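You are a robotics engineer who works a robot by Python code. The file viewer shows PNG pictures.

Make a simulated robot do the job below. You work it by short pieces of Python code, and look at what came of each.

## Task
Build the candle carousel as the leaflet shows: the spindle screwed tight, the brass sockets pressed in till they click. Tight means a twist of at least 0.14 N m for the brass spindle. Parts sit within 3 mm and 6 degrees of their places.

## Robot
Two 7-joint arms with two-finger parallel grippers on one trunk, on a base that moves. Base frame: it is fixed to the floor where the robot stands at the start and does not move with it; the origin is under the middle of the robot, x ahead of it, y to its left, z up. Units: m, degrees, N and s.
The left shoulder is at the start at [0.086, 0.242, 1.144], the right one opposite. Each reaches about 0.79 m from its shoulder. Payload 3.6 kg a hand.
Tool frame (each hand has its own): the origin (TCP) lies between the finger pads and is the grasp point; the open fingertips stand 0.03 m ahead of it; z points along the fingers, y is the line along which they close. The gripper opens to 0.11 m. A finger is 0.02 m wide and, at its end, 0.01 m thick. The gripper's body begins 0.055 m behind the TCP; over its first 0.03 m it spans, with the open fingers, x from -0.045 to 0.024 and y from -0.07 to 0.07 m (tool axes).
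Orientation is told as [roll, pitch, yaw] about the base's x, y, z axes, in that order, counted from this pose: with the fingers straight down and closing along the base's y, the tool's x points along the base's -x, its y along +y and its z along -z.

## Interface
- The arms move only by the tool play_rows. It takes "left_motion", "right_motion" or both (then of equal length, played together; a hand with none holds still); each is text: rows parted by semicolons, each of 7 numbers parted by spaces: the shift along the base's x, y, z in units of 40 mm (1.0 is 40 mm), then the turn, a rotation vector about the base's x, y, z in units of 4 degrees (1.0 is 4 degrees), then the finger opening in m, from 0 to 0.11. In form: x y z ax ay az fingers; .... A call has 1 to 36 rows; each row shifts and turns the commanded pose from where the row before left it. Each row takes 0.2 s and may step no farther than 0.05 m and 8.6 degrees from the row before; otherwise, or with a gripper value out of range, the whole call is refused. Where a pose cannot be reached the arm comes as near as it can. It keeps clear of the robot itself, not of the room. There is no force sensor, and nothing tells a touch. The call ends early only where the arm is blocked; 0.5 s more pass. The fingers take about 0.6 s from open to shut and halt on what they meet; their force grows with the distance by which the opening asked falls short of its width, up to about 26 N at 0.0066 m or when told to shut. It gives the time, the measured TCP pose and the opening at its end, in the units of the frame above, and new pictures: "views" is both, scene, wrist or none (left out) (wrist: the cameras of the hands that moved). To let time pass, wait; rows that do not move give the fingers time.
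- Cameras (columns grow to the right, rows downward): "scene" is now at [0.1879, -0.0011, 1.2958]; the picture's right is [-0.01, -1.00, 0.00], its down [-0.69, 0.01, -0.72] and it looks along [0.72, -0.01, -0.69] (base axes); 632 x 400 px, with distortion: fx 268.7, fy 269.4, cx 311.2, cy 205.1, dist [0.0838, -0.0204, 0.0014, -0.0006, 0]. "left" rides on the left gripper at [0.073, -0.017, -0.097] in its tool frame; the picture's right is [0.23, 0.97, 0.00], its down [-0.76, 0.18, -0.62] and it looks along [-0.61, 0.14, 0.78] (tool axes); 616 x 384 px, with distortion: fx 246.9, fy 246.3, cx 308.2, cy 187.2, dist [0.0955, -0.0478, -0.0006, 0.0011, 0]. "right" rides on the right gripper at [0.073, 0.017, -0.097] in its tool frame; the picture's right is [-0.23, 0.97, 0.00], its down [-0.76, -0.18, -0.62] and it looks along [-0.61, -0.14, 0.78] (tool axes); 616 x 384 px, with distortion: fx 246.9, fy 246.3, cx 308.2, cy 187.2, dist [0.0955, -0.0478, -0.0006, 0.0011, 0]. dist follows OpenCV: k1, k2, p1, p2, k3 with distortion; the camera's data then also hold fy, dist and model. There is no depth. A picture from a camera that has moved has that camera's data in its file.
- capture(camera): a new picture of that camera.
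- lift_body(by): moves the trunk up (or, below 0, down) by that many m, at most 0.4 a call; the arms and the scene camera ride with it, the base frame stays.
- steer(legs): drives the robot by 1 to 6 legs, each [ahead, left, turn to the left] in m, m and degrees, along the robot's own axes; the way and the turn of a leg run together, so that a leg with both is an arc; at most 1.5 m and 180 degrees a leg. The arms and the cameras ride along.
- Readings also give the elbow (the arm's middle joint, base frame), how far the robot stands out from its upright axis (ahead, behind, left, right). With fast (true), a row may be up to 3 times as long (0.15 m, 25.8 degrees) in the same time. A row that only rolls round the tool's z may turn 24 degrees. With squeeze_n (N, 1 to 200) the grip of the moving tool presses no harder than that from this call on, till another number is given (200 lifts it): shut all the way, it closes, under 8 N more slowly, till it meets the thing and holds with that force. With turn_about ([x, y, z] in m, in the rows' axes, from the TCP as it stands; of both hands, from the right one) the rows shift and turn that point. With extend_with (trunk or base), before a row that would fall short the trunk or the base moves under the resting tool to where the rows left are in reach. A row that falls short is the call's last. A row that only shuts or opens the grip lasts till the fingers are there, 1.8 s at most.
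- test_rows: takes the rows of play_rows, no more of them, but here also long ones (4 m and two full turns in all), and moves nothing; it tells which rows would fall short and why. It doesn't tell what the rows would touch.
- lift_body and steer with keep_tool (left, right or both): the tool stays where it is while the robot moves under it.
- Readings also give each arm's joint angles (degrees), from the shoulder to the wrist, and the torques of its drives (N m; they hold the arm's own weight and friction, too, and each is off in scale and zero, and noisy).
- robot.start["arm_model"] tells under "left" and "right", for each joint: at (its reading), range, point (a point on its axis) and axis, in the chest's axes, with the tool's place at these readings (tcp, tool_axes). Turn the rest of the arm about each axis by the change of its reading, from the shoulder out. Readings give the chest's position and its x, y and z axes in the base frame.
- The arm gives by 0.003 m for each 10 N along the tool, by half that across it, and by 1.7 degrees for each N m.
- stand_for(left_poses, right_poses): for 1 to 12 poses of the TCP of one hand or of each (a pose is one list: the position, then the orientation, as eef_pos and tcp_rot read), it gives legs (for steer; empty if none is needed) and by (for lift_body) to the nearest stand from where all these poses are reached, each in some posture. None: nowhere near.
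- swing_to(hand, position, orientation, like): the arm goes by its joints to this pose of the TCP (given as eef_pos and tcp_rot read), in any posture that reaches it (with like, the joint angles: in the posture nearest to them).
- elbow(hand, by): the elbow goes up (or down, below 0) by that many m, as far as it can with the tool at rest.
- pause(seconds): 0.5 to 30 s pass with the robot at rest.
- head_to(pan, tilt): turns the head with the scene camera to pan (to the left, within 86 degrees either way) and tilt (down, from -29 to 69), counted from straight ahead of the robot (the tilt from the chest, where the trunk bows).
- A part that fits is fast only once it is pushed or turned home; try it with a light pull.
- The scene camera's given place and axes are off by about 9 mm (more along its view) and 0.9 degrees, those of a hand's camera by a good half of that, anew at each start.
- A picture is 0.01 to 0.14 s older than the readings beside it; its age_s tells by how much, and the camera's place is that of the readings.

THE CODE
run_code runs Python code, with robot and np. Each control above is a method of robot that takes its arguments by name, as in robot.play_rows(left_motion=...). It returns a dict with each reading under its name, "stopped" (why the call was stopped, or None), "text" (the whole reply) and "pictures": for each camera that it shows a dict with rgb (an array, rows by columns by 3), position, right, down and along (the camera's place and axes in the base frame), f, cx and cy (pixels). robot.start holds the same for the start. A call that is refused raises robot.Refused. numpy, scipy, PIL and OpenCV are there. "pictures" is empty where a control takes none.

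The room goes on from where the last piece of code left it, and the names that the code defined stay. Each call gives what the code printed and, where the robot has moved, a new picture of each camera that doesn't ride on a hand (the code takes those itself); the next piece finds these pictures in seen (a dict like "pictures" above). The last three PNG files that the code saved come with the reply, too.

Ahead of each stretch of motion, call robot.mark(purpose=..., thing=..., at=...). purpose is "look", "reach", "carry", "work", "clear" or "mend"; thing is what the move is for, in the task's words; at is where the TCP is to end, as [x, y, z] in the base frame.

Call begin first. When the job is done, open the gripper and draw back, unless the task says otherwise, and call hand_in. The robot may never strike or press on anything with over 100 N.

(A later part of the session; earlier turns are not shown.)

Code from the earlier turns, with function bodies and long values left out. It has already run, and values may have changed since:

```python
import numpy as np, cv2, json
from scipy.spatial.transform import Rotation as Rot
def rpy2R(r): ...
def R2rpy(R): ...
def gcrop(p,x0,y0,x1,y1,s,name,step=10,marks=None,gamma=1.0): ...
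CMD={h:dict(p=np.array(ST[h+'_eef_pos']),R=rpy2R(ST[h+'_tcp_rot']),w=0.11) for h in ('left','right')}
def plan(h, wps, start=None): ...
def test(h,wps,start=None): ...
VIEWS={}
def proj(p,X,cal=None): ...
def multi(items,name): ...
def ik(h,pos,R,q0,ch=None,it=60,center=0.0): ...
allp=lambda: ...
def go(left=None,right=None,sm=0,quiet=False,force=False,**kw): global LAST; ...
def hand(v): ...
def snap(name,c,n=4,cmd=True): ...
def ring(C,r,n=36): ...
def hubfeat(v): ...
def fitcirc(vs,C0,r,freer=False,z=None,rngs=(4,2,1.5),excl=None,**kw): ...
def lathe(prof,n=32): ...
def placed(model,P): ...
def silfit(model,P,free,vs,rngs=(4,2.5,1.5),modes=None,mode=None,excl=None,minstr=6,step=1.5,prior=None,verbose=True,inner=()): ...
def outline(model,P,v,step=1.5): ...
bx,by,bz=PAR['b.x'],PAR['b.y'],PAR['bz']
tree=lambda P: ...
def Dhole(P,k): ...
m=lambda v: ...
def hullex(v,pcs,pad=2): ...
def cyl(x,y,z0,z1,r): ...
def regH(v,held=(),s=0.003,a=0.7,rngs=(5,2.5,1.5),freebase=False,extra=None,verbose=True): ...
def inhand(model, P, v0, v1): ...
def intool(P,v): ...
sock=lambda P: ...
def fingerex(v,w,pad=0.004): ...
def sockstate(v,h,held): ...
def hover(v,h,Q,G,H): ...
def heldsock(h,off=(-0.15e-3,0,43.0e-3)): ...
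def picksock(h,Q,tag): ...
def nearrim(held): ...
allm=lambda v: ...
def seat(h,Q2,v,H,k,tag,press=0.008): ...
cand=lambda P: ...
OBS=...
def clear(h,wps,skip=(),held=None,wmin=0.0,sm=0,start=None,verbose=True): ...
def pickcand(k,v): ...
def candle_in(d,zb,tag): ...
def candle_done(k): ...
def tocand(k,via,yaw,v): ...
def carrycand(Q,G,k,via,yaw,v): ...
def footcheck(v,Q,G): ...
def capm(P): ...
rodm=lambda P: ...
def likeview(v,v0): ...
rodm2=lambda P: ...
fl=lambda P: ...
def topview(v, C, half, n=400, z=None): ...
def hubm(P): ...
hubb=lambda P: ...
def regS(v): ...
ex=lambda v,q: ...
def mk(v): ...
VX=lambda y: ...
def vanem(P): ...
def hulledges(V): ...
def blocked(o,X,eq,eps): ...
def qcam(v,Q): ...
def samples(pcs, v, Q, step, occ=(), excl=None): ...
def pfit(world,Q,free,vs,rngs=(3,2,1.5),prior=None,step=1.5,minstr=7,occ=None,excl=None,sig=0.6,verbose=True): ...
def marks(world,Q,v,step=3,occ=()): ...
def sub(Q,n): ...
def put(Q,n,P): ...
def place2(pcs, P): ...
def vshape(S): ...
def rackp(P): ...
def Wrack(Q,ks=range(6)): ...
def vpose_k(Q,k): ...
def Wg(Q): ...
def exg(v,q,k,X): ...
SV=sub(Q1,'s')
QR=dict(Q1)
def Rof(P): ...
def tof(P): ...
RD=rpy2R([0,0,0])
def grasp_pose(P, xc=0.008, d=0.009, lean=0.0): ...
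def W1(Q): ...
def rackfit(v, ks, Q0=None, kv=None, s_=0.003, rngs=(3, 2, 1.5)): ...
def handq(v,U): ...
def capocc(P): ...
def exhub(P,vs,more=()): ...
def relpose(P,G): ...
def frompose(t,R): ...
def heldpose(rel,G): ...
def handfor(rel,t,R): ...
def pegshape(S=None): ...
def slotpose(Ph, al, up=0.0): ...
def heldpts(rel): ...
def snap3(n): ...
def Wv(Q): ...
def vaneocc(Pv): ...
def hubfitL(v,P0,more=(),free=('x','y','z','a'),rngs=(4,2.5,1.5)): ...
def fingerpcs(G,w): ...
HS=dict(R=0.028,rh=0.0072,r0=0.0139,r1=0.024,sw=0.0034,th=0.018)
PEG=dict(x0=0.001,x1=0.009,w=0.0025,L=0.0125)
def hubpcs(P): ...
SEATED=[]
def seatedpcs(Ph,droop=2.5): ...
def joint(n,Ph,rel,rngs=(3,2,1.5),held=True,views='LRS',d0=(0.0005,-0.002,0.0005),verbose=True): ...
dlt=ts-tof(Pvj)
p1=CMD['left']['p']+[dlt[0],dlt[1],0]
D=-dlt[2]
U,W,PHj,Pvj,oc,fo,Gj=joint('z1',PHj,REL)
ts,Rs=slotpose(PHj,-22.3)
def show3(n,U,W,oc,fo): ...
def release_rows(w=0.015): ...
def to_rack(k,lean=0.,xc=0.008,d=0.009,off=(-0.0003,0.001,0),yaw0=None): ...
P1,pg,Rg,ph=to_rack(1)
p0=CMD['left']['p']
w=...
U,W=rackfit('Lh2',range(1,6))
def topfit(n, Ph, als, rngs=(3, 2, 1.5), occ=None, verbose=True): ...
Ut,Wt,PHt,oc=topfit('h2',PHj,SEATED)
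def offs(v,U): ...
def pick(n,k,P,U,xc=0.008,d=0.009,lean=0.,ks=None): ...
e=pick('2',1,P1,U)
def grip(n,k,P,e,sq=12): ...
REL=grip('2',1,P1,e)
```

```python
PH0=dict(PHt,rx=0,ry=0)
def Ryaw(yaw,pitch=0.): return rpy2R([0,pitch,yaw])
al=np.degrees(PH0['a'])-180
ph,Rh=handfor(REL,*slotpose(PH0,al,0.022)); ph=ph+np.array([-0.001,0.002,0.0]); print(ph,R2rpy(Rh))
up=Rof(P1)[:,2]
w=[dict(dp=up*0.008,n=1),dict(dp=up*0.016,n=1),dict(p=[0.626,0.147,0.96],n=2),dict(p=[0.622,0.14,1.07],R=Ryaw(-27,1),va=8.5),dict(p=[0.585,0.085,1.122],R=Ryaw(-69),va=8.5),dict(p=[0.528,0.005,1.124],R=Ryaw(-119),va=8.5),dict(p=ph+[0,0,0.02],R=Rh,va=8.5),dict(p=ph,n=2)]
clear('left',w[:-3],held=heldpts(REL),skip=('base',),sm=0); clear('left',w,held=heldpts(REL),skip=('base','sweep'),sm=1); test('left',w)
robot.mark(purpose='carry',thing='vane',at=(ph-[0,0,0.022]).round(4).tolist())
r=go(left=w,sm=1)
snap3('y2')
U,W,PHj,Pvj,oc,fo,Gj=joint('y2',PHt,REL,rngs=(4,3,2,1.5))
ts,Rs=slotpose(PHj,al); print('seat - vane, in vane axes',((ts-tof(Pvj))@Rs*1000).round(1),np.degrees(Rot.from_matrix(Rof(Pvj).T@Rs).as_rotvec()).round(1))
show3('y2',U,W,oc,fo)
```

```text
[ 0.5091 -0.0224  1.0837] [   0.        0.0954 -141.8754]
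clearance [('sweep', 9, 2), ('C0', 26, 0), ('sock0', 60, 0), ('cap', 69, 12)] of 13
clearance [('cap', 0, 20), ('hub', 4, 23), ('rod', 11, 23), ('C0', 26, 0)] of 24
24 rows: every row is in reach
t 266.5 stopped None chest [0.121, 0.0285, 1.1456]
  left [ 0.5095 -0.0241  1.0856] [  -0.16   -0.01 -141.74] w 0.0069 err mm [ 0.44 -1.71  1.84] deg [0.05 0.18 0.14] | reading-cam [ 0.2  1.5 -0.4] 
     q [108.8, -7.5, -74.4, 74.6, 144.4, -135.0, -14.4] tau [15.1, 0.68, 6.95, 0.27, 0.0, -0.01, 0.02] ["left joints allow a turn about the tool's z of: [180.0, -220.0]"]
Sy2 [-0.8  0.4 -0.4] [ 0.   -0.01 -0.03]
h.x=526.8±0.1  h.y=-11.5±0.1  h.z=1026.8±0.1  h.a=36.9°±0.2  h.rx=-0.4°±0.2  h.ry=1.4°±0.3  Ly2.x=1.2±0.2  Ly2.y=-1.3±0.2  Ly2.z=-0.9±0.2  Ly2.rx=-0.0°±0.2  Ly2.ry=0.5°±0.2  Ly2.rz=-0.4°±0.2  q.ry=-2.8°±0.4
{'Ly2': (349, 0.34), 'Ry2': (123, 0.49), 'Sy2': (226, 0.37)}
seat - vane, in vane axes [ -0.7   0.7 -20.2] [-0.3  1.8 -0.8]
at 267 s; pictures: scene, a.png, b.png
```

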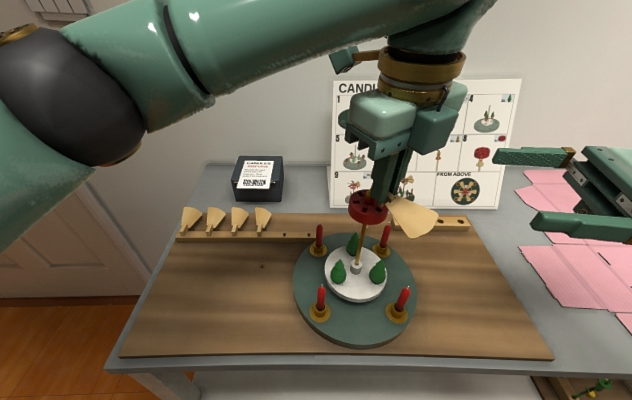

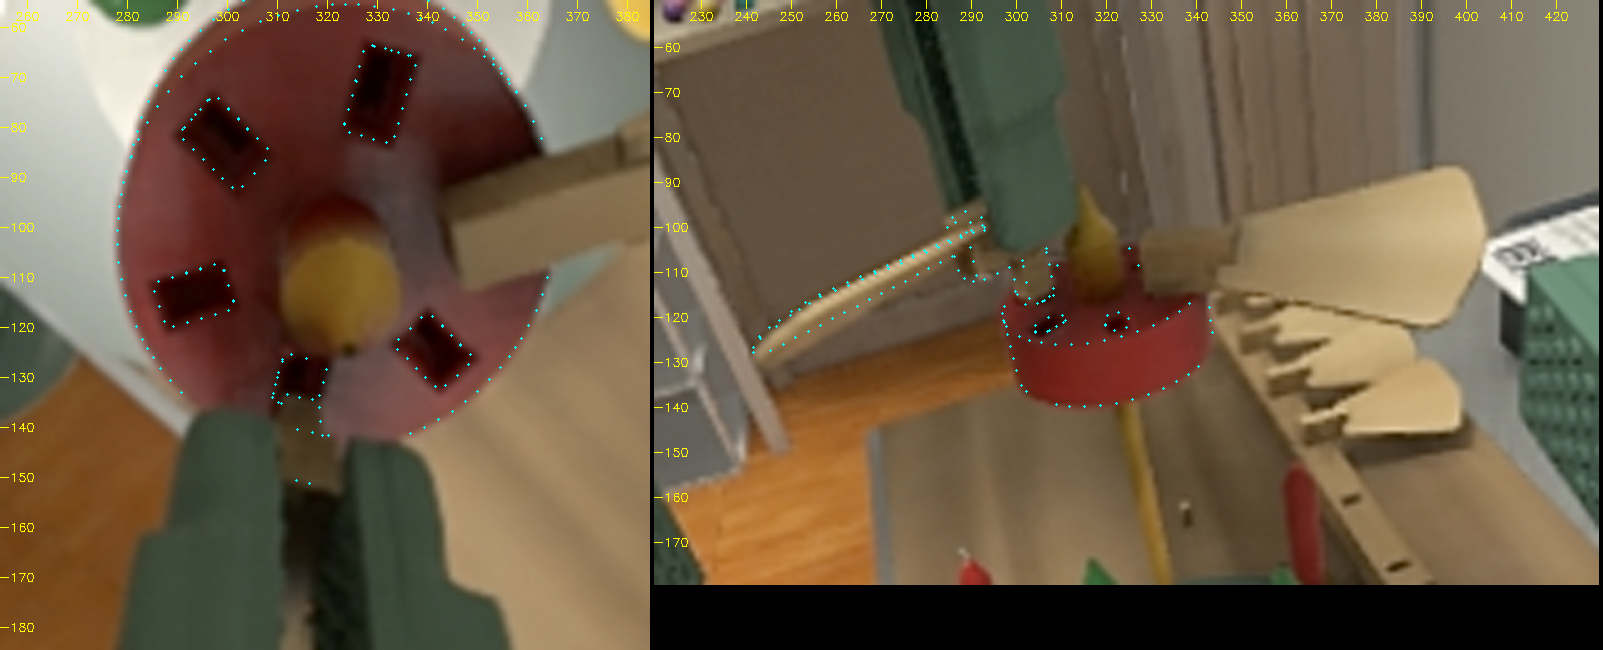

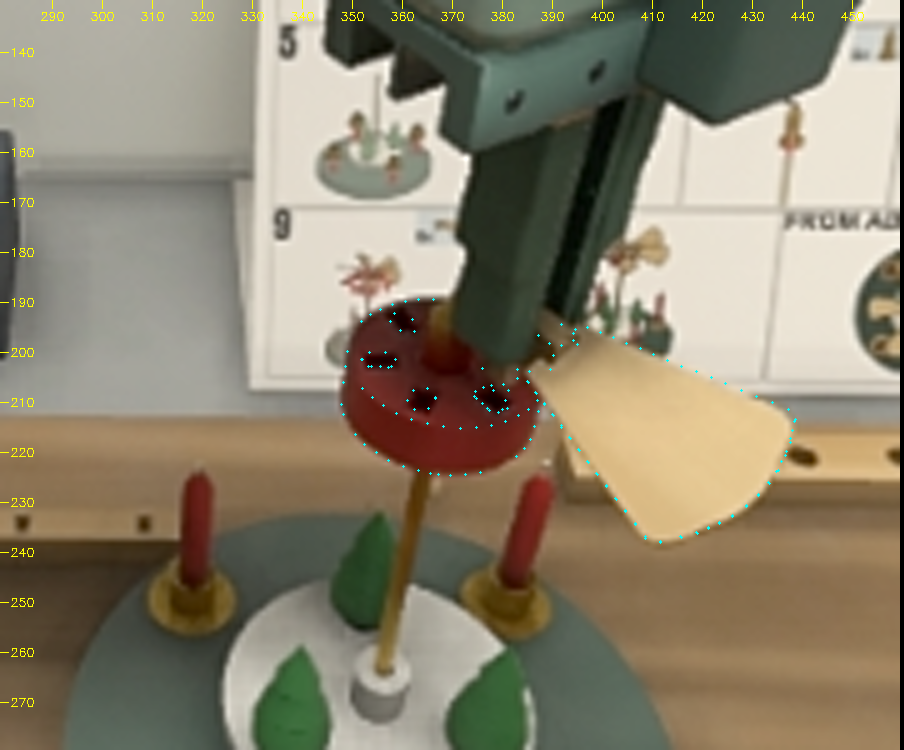

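```python
OBS['cap']=(bx,by,1.0,1.043,0.007); OBS['captip']=(bx,by,1.04,1.058,0.003)
def heldpts(rel): return np.concatenate([rel[0]+V@rel[1].T for V in vshape(SV)+pegshape(dict(PEG,L=0.0135))]+[rel[0]+np.array([[x,y,z] for x in(0.004,0.012) for y in(-0.004,0.004) for z in(-0.014,-0.027)])@rel[1].T])
def pegdelta(PHj,Gj,rel,al):
    # way from the held peg's middle to the slot's middle, level; and the drop to the seat
    Pv=heldpose(rel,Gj); ts,Rs=slotpose(PHj,al); c=np.array([0.005,0,-0.018])
    d=(ts+Rs@c)-(tof(Pv)+Rof(Pv)@c); dy=np.degrees(Rot.from_matrix(Rs@Rof(Pv).T).as_rotvec()); print('to the seat mm',(d*1000).round(1),'deg',dy.round(1)); return d,dy
d,dy=pegdelta(PHj,Gj,REL,al)
p1=CMD['left']['p']+[d[0],d[1],0]; D=-d[2]+0.0005
r=go(left=[dict(p=p1-[0,0,x],n=1) for x in (D-0.016,D-0.012,D-0.008,D-0.004,D)])
snap3('z2')
U,W,PHj,Pvj,oc,fo,Gj=joint('z2',PHj,REL,d0=offs('Ly2',U))
d,dy=pegdelta(PHj,Gj,REL,al)
show3('z2',U,W,oc,fo)
```

```text
to the seat mm [  0.3  -0.3 -20.6] deg [-0.4  0.9 -0.8]
t 267.8 stopped None chest [0.1209, 0.0286, 1.1456]
  left [ 0.5103 -0.022   1.0649] [  -0.11    0.02 -141.65] w 0.0068 err mm [0.95 0.66 2.34] deg [0.04 0.13 0.23] | reading-cam [ 0.1 -0.6 -1.9] 
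     q [105.9, -7.2, -74.8, 76.1, 140.9, -133.6, -14.9] tau [15.53, 0.36, 6.86, 0.61, 0.0, 0.0, 0.0] ["left joints allow a turn about the tool's z of: [180.0, -220.0]"]
Sz2 [-0.9  0.2 -0.6] [ 0.   -0.01 -0.06]
h.x=526.7±0.2  h.y=-11.8±0.1  h.z=1026.5±0.1  h.a=36.8°±0.2  h.rx=0.0°±0.3  h.ry=0.4°±0.3  Lz2.x=1.7±0.2  Lz2.y=-1.4±0.1  Lz2.z=-1.2±0.2  Lz2.rx=-0.1°±0.2  Lz2.ry=0.4°±0.2  Lz2.rz=-0.2°±0.2  q.ry=-2.8°±0.4
{'Lz2': (346, 0.21), 'Rz2': (78, 0.32), 'Sz2': (212, 0.31)}
to the seat mm [-0.6 -0.   0.2] deg [ 0.1  0.  -1.1]
at 268 s; pictures: scene, a.png, b.png
```

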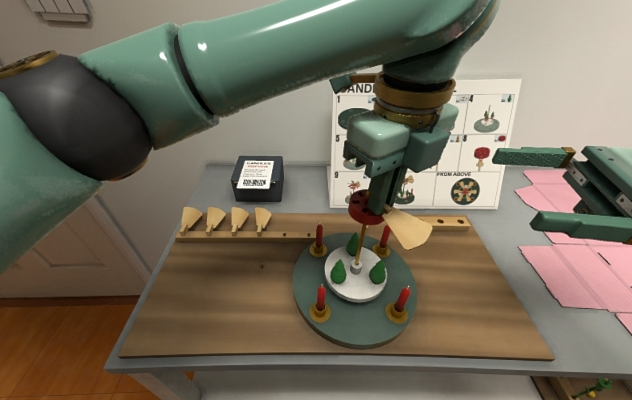

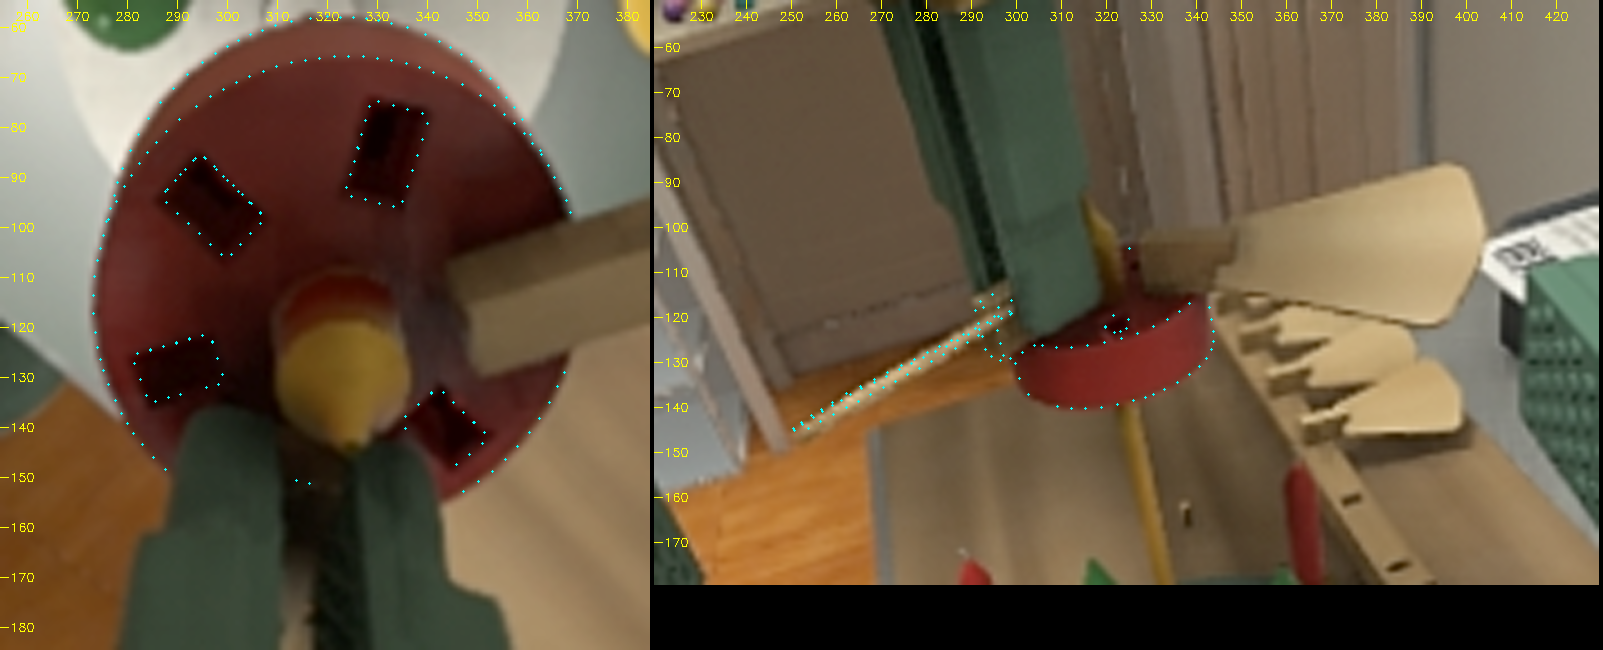

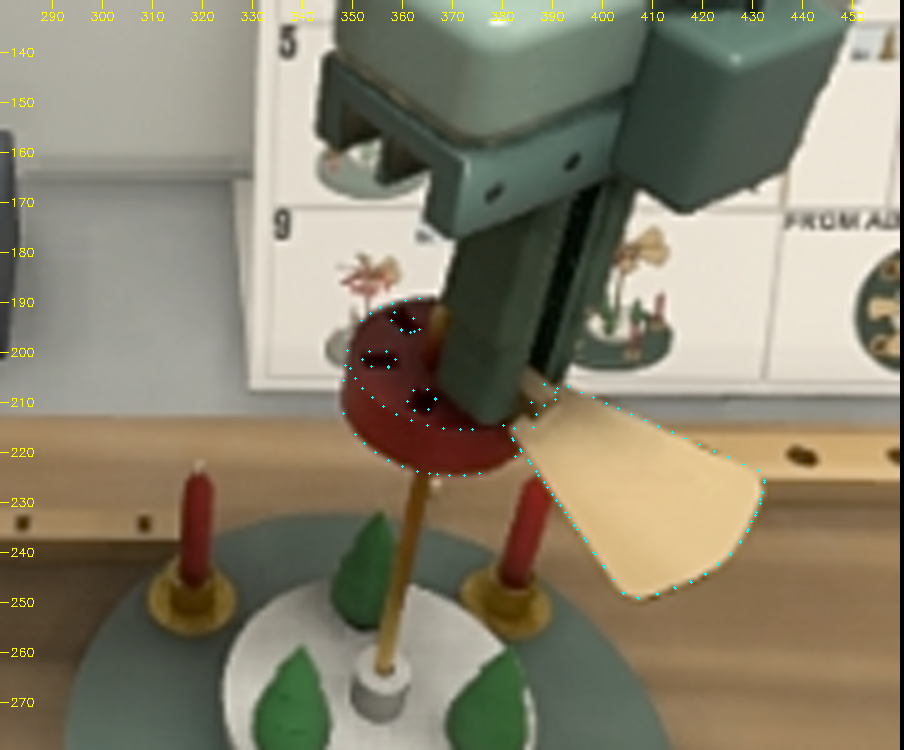

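```python
SEATED.append(-180)
P2,pg,Rg,ph=to_rack(2,off=(-0.0005,0,0))
p0=CMD['left']['p']
w=[dict(dp=[0,0,0.012],n=1),dict(dp=[-0.001,-0.001,0.024],n=1),dict(dp=[0.002,0.003,0.014],R=Ryaw(-134),n=1),dict(p=[0.55,0.07,1.118],R=Ryaw(-84),w=0.018,va=8.5),dict(p=[0.605,0.175,1.07],R=Ryaw(-34),va=8.5),dict(p=[0.617,0.197,0.95],R=Rg,va=8.5),dict(p=ph)]
c1=clear('left',w[3:],start=plan('left',w[:3])[-1]); c2=clear('left',w,sm=1,skip=('sweep',)); test('left',w)
assert c1>0.008 and c2>0.002
robot.mark(purpose='clear',thing='vane',at=[float(p0[0]),float(p0[1]),1.10])
r=go(left=release_rows(),quiet=True)
robot.mark(purpose='reach',thing='vane',at=pg.round(4).tolist())
r=go(left=w,sm=1)
snap3('h3')
U,W=rackfit('Lh3',range(2,6))
Ut,Wt,PHt,oc=topfit('h3',PHj,SEATED)
gcrop(VIEWS['Lh3'],220,90,440,240,5,'a.png',step=10,marks=marks(W,U,'Lh3'),gamma=0.8)
multi([('Rh3',220,50,430,180,4,dict(gamma=0.8,marks=marks(Wt,Ut,'Rh3',4,oc))),('Sh3',290,130,450,270,4,dict(gamma=0.8,marks=marks(Wt,Ut,'Sh3',4,oc)))],'b.png')
```

```text
clearance [('sweep', 21, 7), ('captip', 25, 0), ('cap', 40, 0), ('rod', 53, 0)] of 19
clearance [('cap', 3, 0), ('captip', 6, 0), ('rod', 12, 0), ('hub', 13, 0)] of 22
22 rows: every row is in reach
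t 273.6 stopped None chest [0.1195, 0.0287, 1.1493]
  left [0.618  0.1943 0.8888] [-0.19  2.5   6.58] w 0.0177 err mm [ 1.37 -0.38  1.3 ] deg [-0.19 -0.03 -0.15] | reading-cam [-0.4  0.7  0.3] 
     q [104.6, 16.6, -110.5, 70.2, 128.9, -89.0, 76.6] tau [18.62, 0.37, 6.53, -0.44, -0.04, 0.08, 0.0] ["left joints allow a turn about the tool's z of: [270.0, -110.0]"]
Sh3 [-0.6  0.4 -0.5] [ 0.01 -0.01 -0.05]
Lh3.x=-0.7±0.1  Lh3.y=1.0±0.1  Lh3.z=-0.3±0.2  Lh3.rx=-0.5°±0.1  Lh3.ry=-0.0°±0.1  Lh3.rz=-0.0°±0.0
{'Lh3': (1085, 0.21)}
h.x=526.5±0.2  h.y=-11.9±0.1  h.z=1026.7±0.1  h.a=38.4°±0.5  h.rx=1.6°±0.3  h.ry=-0.8°±0.3  n0.up=0.9±0.2  n0.dr=0.1±0.2  n0.ry=2.4°±0.4  n0.a=-0.0°±0.6  n1.up=0.9±0.2  n1.dr=-0.4±0.2  n1.ry=0.9°±0.5  n1.a=-0.7°±0.6
{'Rh3': (294, 0.24), 'Sh3': (300, 0.25)}
at 274 s; pictures: scene, a.png, b.png
```

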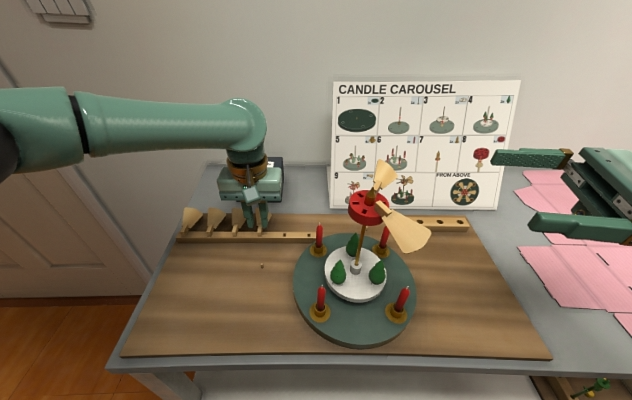

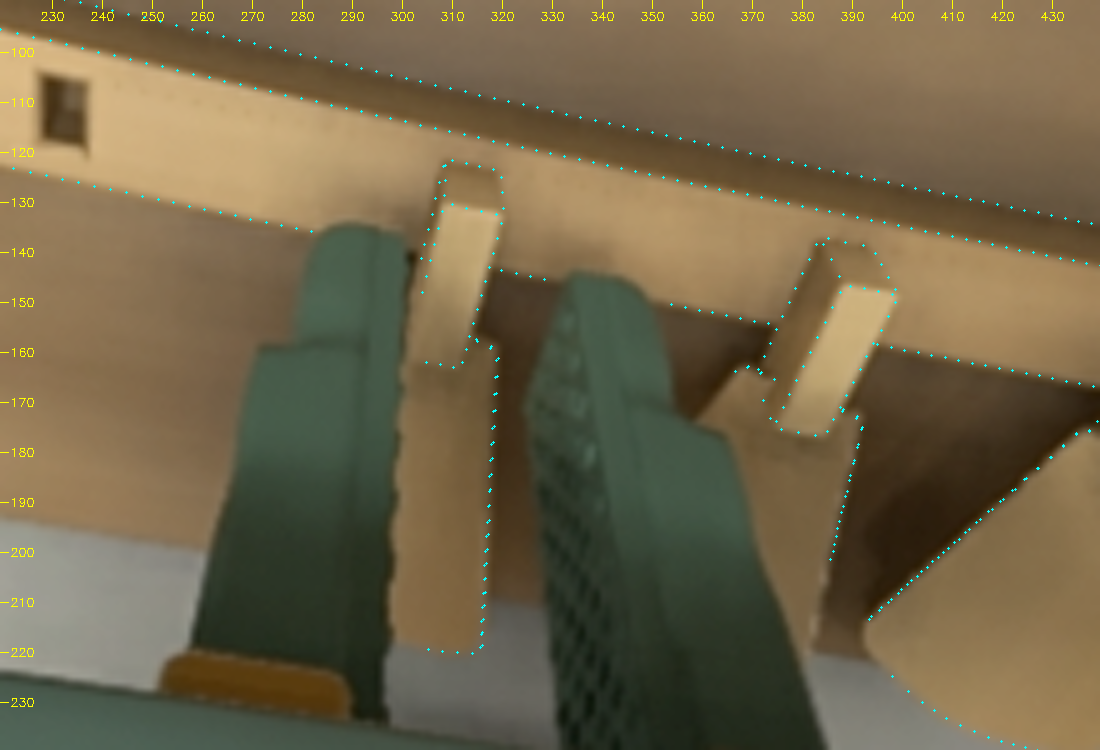

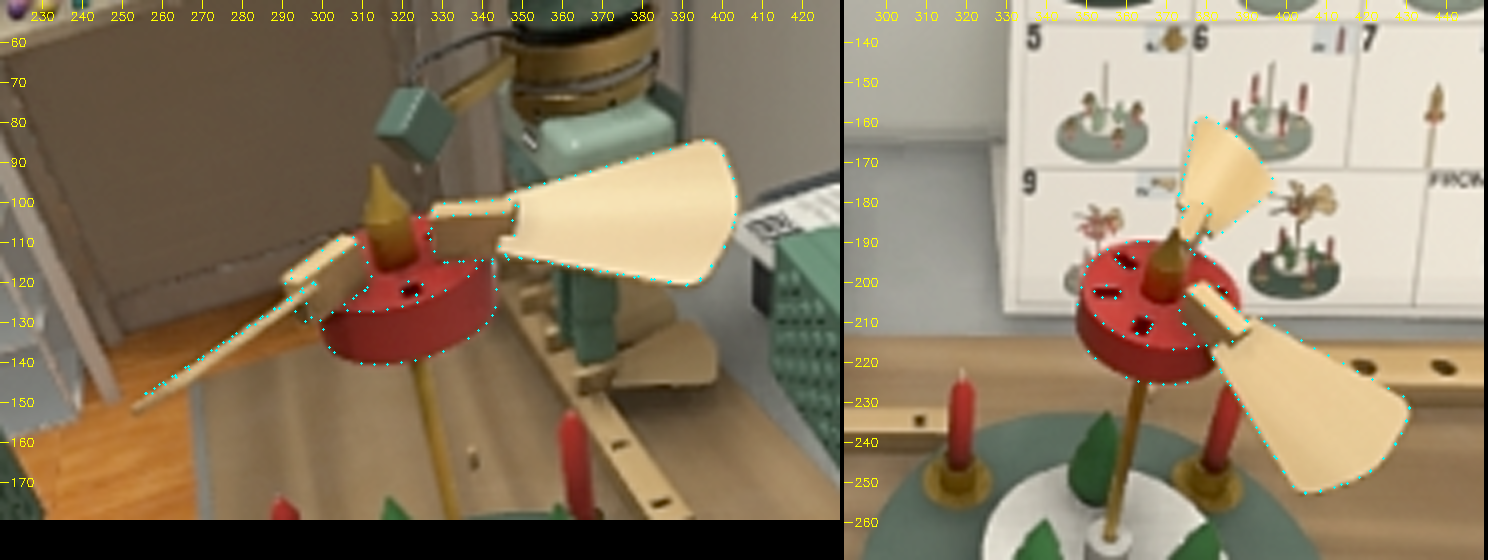

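```python
e=pick('3',2,P2,U)
assert abs(e[0])<0.0015 and abs(e[1])<0.002 and abs(e[2])<0.002
REL=grip('3',2,P2,e)
PH0=dict(PHt,rx=0,ry=0,a=np.radians(37.7)); al=97.7
ph,Rh=handfor(REL,*slotpose(PH0,al,0.022)); ph=ph+np.array([-0.001,0.002,0.0]); print(ph,R2rpy(Rh))
up=Rof(P2)[:,2]
wa=[dict(dp=up*0.008,n=1),dict(dp=up*0.016,n=1),dict(p=[0.617,0.197,0.96],n=2),dict(p=[0.605,0.175,1.07],R=Ryaw(35,1),va=8.5),dict(p=[0.56,0.09,1.112],R=Ryaw(70),va=8.5),dict(p=ph+[0,0.006,0.018],R=Rh,va=8.5),dict(p=ph,n=2),dict(dp=[0,0,-0.022],n=2)]
test('left',wa)
q,e_=ik('left',ph,Rh,np.array([125,-8,-105,66,150,-105,170]),center=1.0); print(q.round(),e_)
```

```text
Li3.x=0.0±0.1  Li3.y=0.3±0.0  Li3.z=-1.6±0.1  Li3.rx=-0.2°±0.0  Li3.ry=0.1°±0.1  Li3.rz=-0.0°±0.0
{'Li3': (1116, 0.26)}
to go, vane axes mm [-0.7  0.8  1.4]
t 276.1 stopped None chest [0.1192, 0.0287, 1.1493]
  left [0.6187 0.1937 0.8646] [-0.13  2.62  6.4 ] w 0.0074 err mm [ 2.03 -0.7   2.89] deg [-0.14  0.1  -0.33] | reading-cam [-2.5  1.3 -0.6] 
     q [101.5, 15.6, -110.6, 68.0, 126.5, -87.1, 75.3] tau [17.83, -0.27, 6.49, -0.62, -0.1, 0.2, 0.01] ["left joints allow a turn about the tool's z of: [260.0, -110.0]"]
Li3g.x=0.0±0.1  Li3g.y=0.2±0.1  Li3g.z=-0.6±0.1  Li3g.rx=-0.2°±0.0  Li3g.ry=0.2°±0.1  Li3g.rz=-0.1°±0.0
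{'Li3g': (1064, 0.24)}
in hand [0.0086 0.0001 0.02  ] [ 0.2  -0.2   0.08]
[0.5225 0.0125 1.0826] [ 0.      0.1951 97.7   ]
21 rows: left hand would fall short: row 16, 17 (row 16: joint 5, 7 at its end (1 is at the shoulder); short by 0.007 m and 2.0 degrees; another posture of the arm reaches the last pose; with extend_with the robot looks for a place from which the rows are in reach)
[ 144.   -8. -124.   78.  164.  -84.  172.] 0.03831383254636304
at 276 s; pictures: scene, a.png, b.png
```

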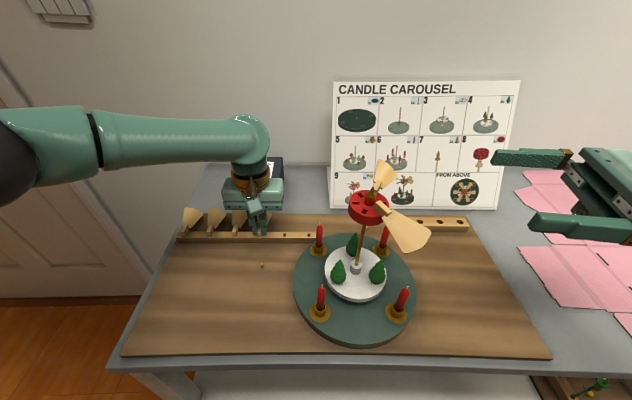

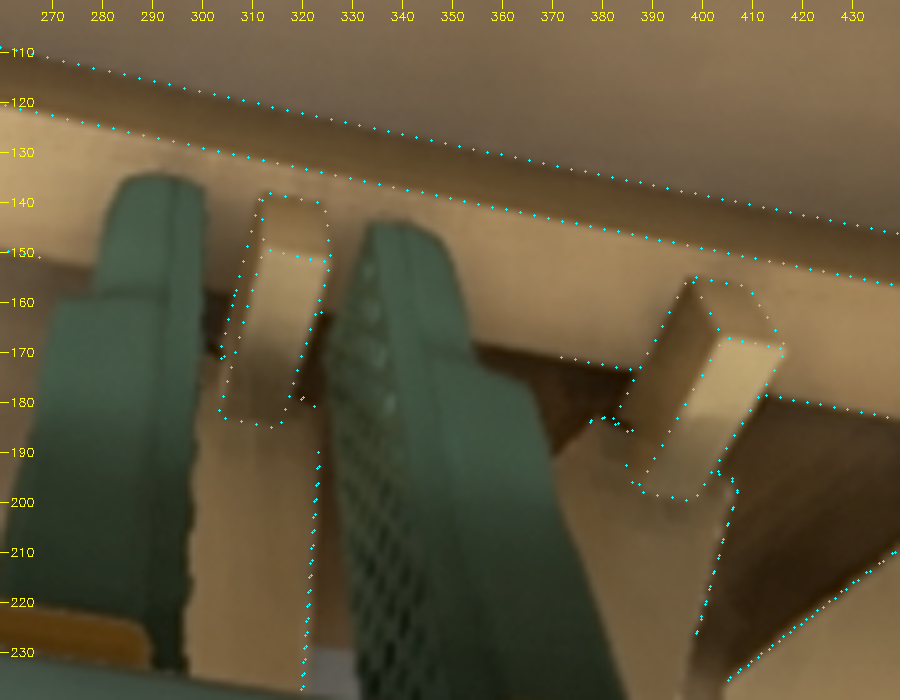

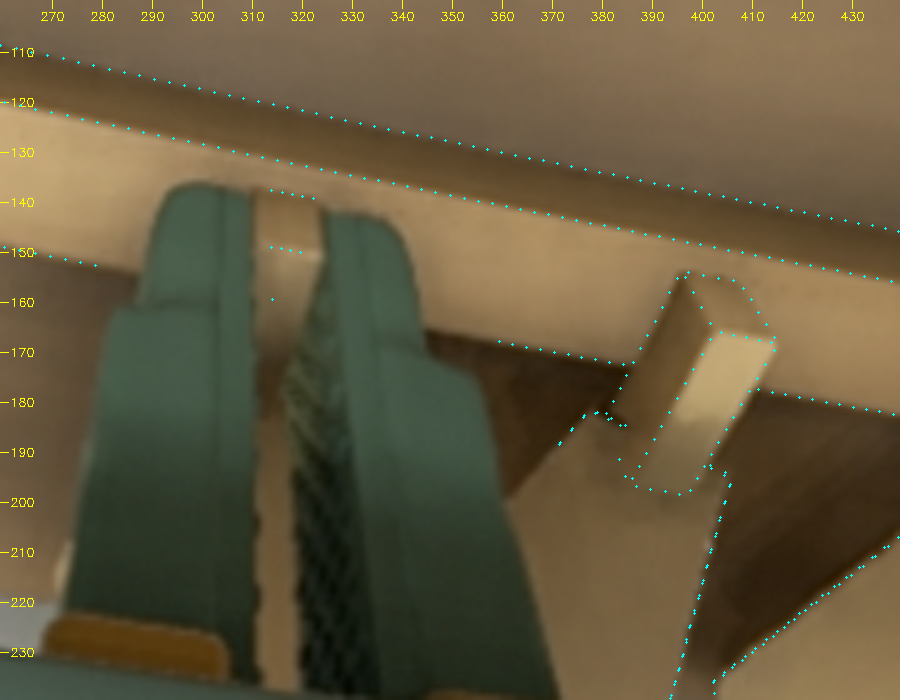

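```python
w=[dict(dp=up*0.008,n=1),dict(dp=up*0.016,n=1),dict(p=[0.617,0.197,0.96],n=2),dict(p=[0.605,0.18,1.07],R=Ryaw(-72,1),n=6),dict(p=[0.565,0.11,1.112],R=Ryaw(-157),n=6),dict(p=[0.53,0.035,1.112],R=Ryaw(-240),n=6),dict(p=ph+[0,0.003,0.02],R=Rh,n=2),dict(p=ph,n=2)]
c1=clear('left',w[:-2],held=heldpts(REL),skip=('base',),sm=0); c2=clear('left',w,held=heldpts(REL),skip=('base','sweep'),sm=1); test('left',w)
assert c1>0.008 and c2>0.004
robot.mark(purpose='carry',thing='vane',at=(ph-[0,0,0.022]).round(4).tolist())
r=go(left=w,sm=1,fast=True)
snap3('y3')
U,W,PHj,Pvj,oc,fo,Gj=joint('y3',dict(PHt,a=np.radians(37.7)),REL,rngs=(4,3,2,1.5))
d,dy=pegdelta(PHj,Gj,REL,al)
show3('y3',U,W,oc,fo)
```

```text
clearance [('sweep', 8, 12), ('captip', 37, 21), ('cap', 39, 21), ('hub', 39, 21)] of 22
clearance [('hub', 8, 25), ('cap', 10, 25), ('captip', 12, 25), ('rod', 15, 25)] of 26
26 rows: every row is in reach
Traceback (most recent call last):
  File "code152", line 4, in <module>
    assert c1>0.008 and c2>0.004
           ^^^^^^^^^^^^^^^^^^^^^
AssertionError
at 276 s; pictures: scene
```

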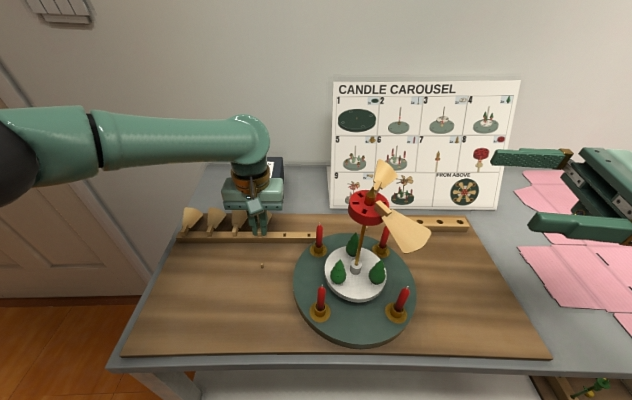

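```python
w=[dict(dp=up*0.008,n=1),dict(dp=up*0.016,n=1),dict(p=[0.617,0.197,0.96],n=2),dict(p=[0.608,0.188,1.085],R=Ryaw(-72,1),n=6),dict(p=[0.568,0.12,1.115],R=Ryaw(-157),n=6),dict(p=[0.53,0.035,1.113],R=Ryaw(-240),n=6),dict(p=ph+[0,0.003,0.02],R=Rh,n=2),dict(p=ph,n=2)]
c1=clear('left',w[:-2],held=heldpts(REL),skip=('base',),sm=0); c2=clear('left',w,held=heldpts(REL),skip=('base','sweep'),sm=1); test('left',w)
assert c1>0.008 and c2>0.004
robot.mark(purpose='carry',thing='vane',at=(ph-[0,0,0.022]).round(4).tolist())
r=go(left=w,sm=1,fast=True)
snap3('y3')
U,W,PHj,Pvj,oc,fo,Gj=joint('y3',dict(PHt,a=np.radians(37.7)),REL,rngs=(4,3,2,1.5))
d,dy=pegdelta(PHj,Gj,REL,al)
show3('y3',U,W,oc,fo)
```

```text
clearance [('sweep', 14, 21), ('captip', 37, 21), ('cap', 40, 21), ('hub', 40, 21)] of 22
clearance [('hub', 8, 25), ('cap', 10, 25), ('captip', 12, 25), ('rod', 15, 25)] of 26
26 rows: every row is in reach
t 281.7 stopped None chest [0.1193, 0.0288, 1.1463]
  left [0.5247 0.0111 1.0852] [ 0.15  0.28 97.56] w 0.0074 err mm [ 2.2  -1.41  2.59] deg [-0.11  0.13 -0.14] | reading-cam [-1.6 -0.6 -0.8] 
     q [106.4, -2.5, -72.1, 77.5, 144.8, -138.4, -135.2] tau [15.32, 0.66, 7.08, 1.05, -0.05, 0.04, 0.04] ["left joints allow a turn about the tool's z of: [50.0, -350.0]"]
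Sy3 [-0.8  0.4 -0.4] [ 0.01 -0.01 -0.07]
h.x=526.6±0.2  h.y=-12.4±0.2  h.z=1026.7±0.1  h.a=38.3°±0.3  h.rx=1.6°±0.3  h.ry=-0.4°±0.3  Ly3.x=0.7±0.2  Ly3.y=-3.3±0.3  Ly3.z=-1.1±0.2  Ly3.rx=0.2°±0.2  Ly3.ry=-0.3°±0.2  Ly3.rz=-0.1°±0.2  q.ry=-1.9°±0.5
{'Ly3': (302, 0.27), 'Ry3': (77, 0.22), 'Sy3': (165, 0.36)}
to the seat mm [  0.    0.8 -20.5] deg [ 1.4 -0.1  0.7]
at 282 s; pictures: scene, a.png, b.png
```

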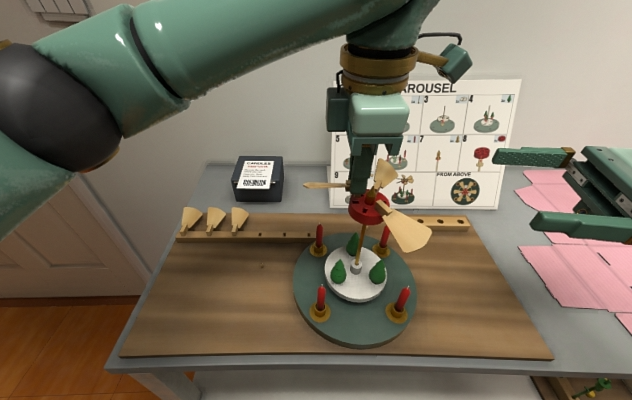

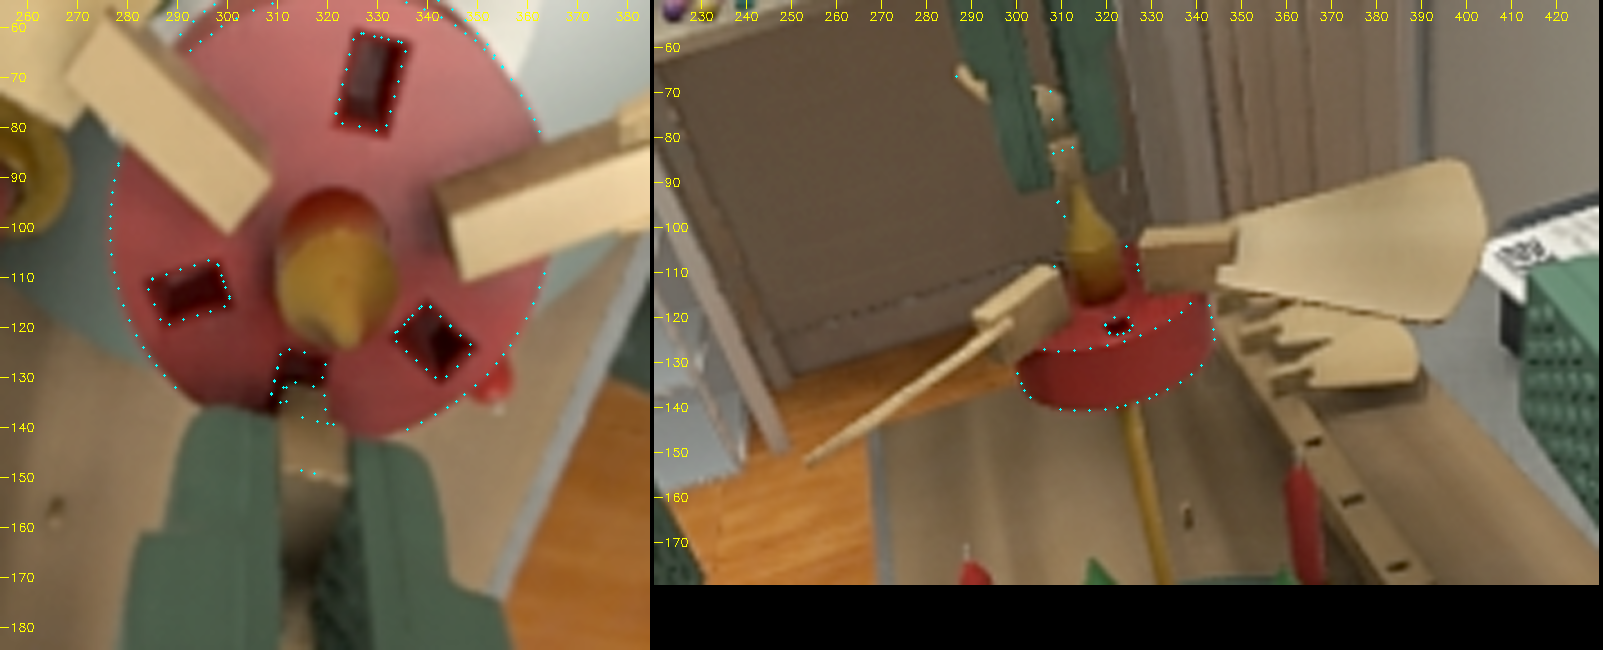

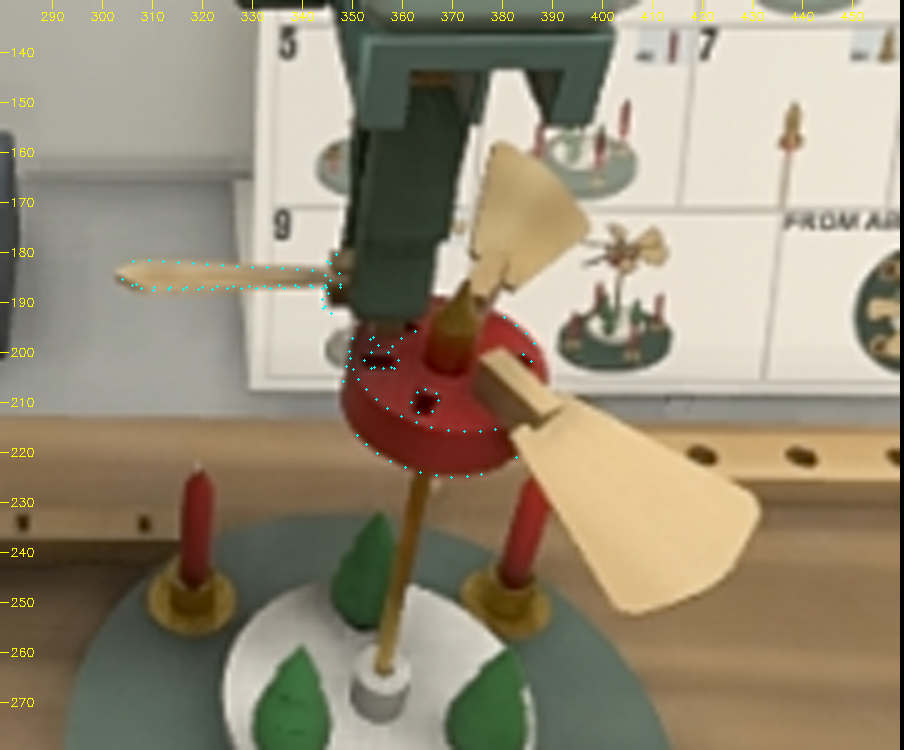

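```python
p1=CMD['left']['p']+[d[0],d[1],0]; D=-d[2]+0.0005
r=go(left=[dict(p=p1-[0,0,x],n=1) for x in (D-0.016,D-0.012,D-0.008,D-0.004,D)])
snap3('z3')
U,W,PHj,Pvj,oc,fo,Gj=joint('z3',PHj,REL,d0=offs('Ly3',U))
d,dy=pegdelta(PHj,Gj,REL,al)
show3('z3',U,W,oc,fo)
```

```text
t 283.0 stopped None chest [0.1196, 0.0289, 1.1462]
  left [0.5239 0.0114 1.0637] [ 0.11  0.22 97.7 ] w 0.0074 err mm [ 1.47 -1.97  2.13] deg [-0.04  0.1   0.  ] | reading-cam [-0.1  0.9 -0.2] 
     q [103.2, -1.9, -72.2, 79.5, 141.4, -137.3, -135.3] tau [16.13, -0.2, 6.76, 1.15, -0.05, -0.01, 0.04] ["left joints allow a turn about the tool's z of: [50.0, -350.0]"]
Sz3 [-0.9  0.3 -0.2] [ 0.01 -0.01 -0.04]
h.x=526.5±0.2  h.y=-11.4±0.2  h.z=1027.0±0.1  h.a=37.6°±0.3  h.rx=0.6°±0.3  h.ry=-0.2°±0.3  Lz3.x=0.8±0.2  Lz3.y=-2.4±0.2  Lz3.z=-0.9±0.2  Lz3.rx=0.1°±0.2  Lz3.ry=-0.4°±0.2  Lz3.rz=-0.1°±0.2  q.ry=-0.7°±0.5
{'Lz3': (306, 0.28), 'Rz3': (71, 0.3), 'Sz3': (141, 0.32)}
to the seat mm [0.1 0.1 0.3] deg [0.4 0.2 0. ]
at 283 s; pictures: scene, a.png, b.png
```

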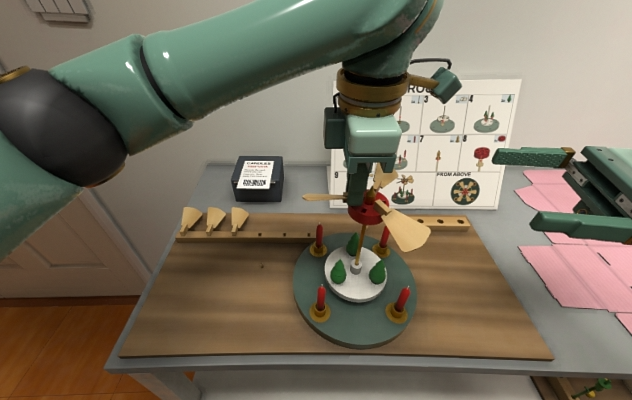

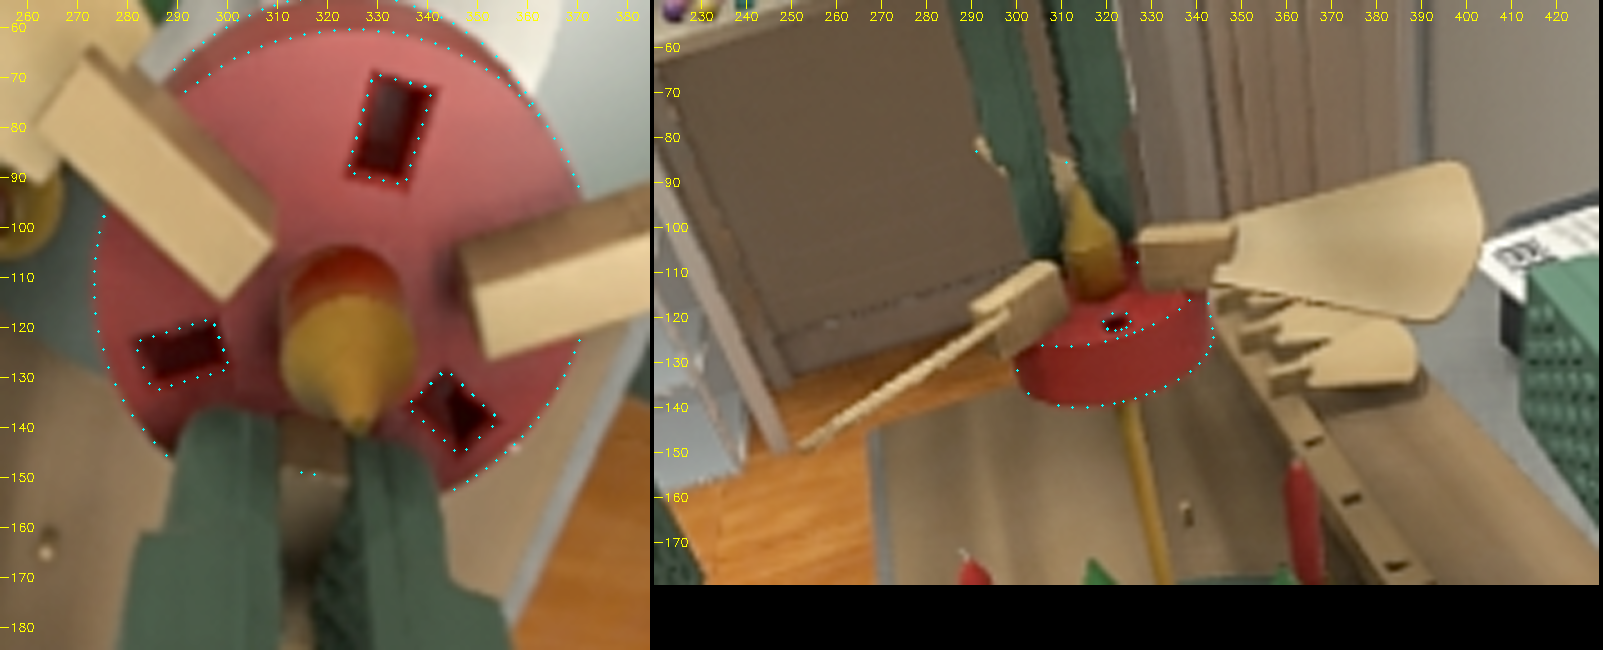

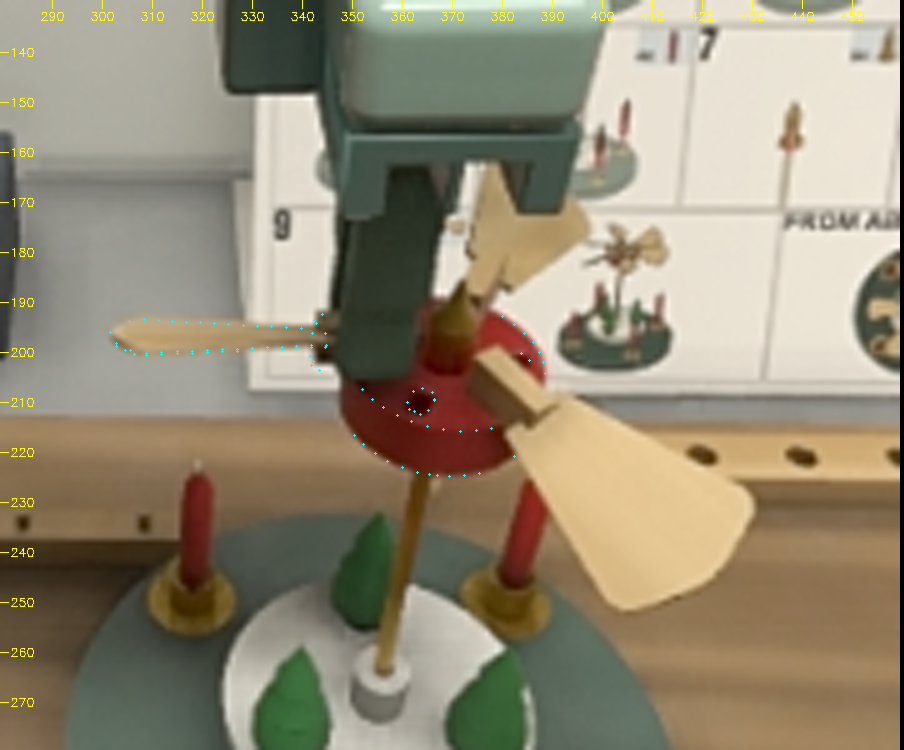

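```python
# where the seated blocks really are, from the hand pictures
def blockfit(v,U0,als):
    U={k:x for k,x in U0.items() if k.startswith('h.') or k.startswith(v+'.')}; sh=vshape(SV); fr=[]; pri={}
    for i,a_ in enumerate(als):
        for c,m,s in(('up',0.0007,0.0003),('dr',0.0003,0.002),('ry',0.04,0.01),('a',0,0.03),('dy',0,0.001)): U[f'n{i}.{c}']=m; pri[f'n{i}.{c}']=(m,s); fr.append(f'n{i}.{c}')
    def W(Q):
        Ph=dict(HS,**sub(Q,'h')); out=[]
        for i,a_ in enumerate(als):
            N=sub(Q,f'n{i}'); t,R=slotpose(Ph,np.degrees(Ph['a'])+a_,N['up']); out+=place2(sh,frompose(t+R@[N['dr'],N['dy'],0],R@Rot.from_euler('ZY',[N['a'],N['ry']]).as_matrix()))
        return out
    U,M=pfit(W,U,fr,[v],rngs=(3,2,1.5),prior=pri,excl=lambda v,q,k,X:k%2==1); return U,W
Ub,Wb=blockfit('Lz3',U,SEATED)
v='Li3'; fp=fingerpcs(hand(v),VIEWS[v]['w']); 
def edgepts(V,n=12):
    E,_=hulledges(V); return np.concatenate([V[i]+(V[j]-V[i])*np.linspace(0,1,n)[:,None] for i,j in E])
multi([('Lz3',250,50,400,150,5,dict(marks=marks(Wb,Ub,'Lz3',2),gamma=0.8)),(v,270,125,365,200,8,dict(marks=proj(VIEWS[v],np.r_[edgepts(fp[0]),edgepts(fp[2])]),gamma=0.7))],'a.png')
```

```text
n0.up=0.6±0.3  n0.dr=-0.5±0.1  n0.ry=2.1°±0.6  n0.a=0.2°±0.3  n0.dy=0.2±0.1  n1.up=0.7±0.3  n1.dr=-0.6±0.1  n1.ry=2.4°±0.6  n1.a=-1.1°±0.4  n1.dy=-0.2±0.1
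{'Lz3': (221, 0.23)}
at 283 s; pictures: a.png
```

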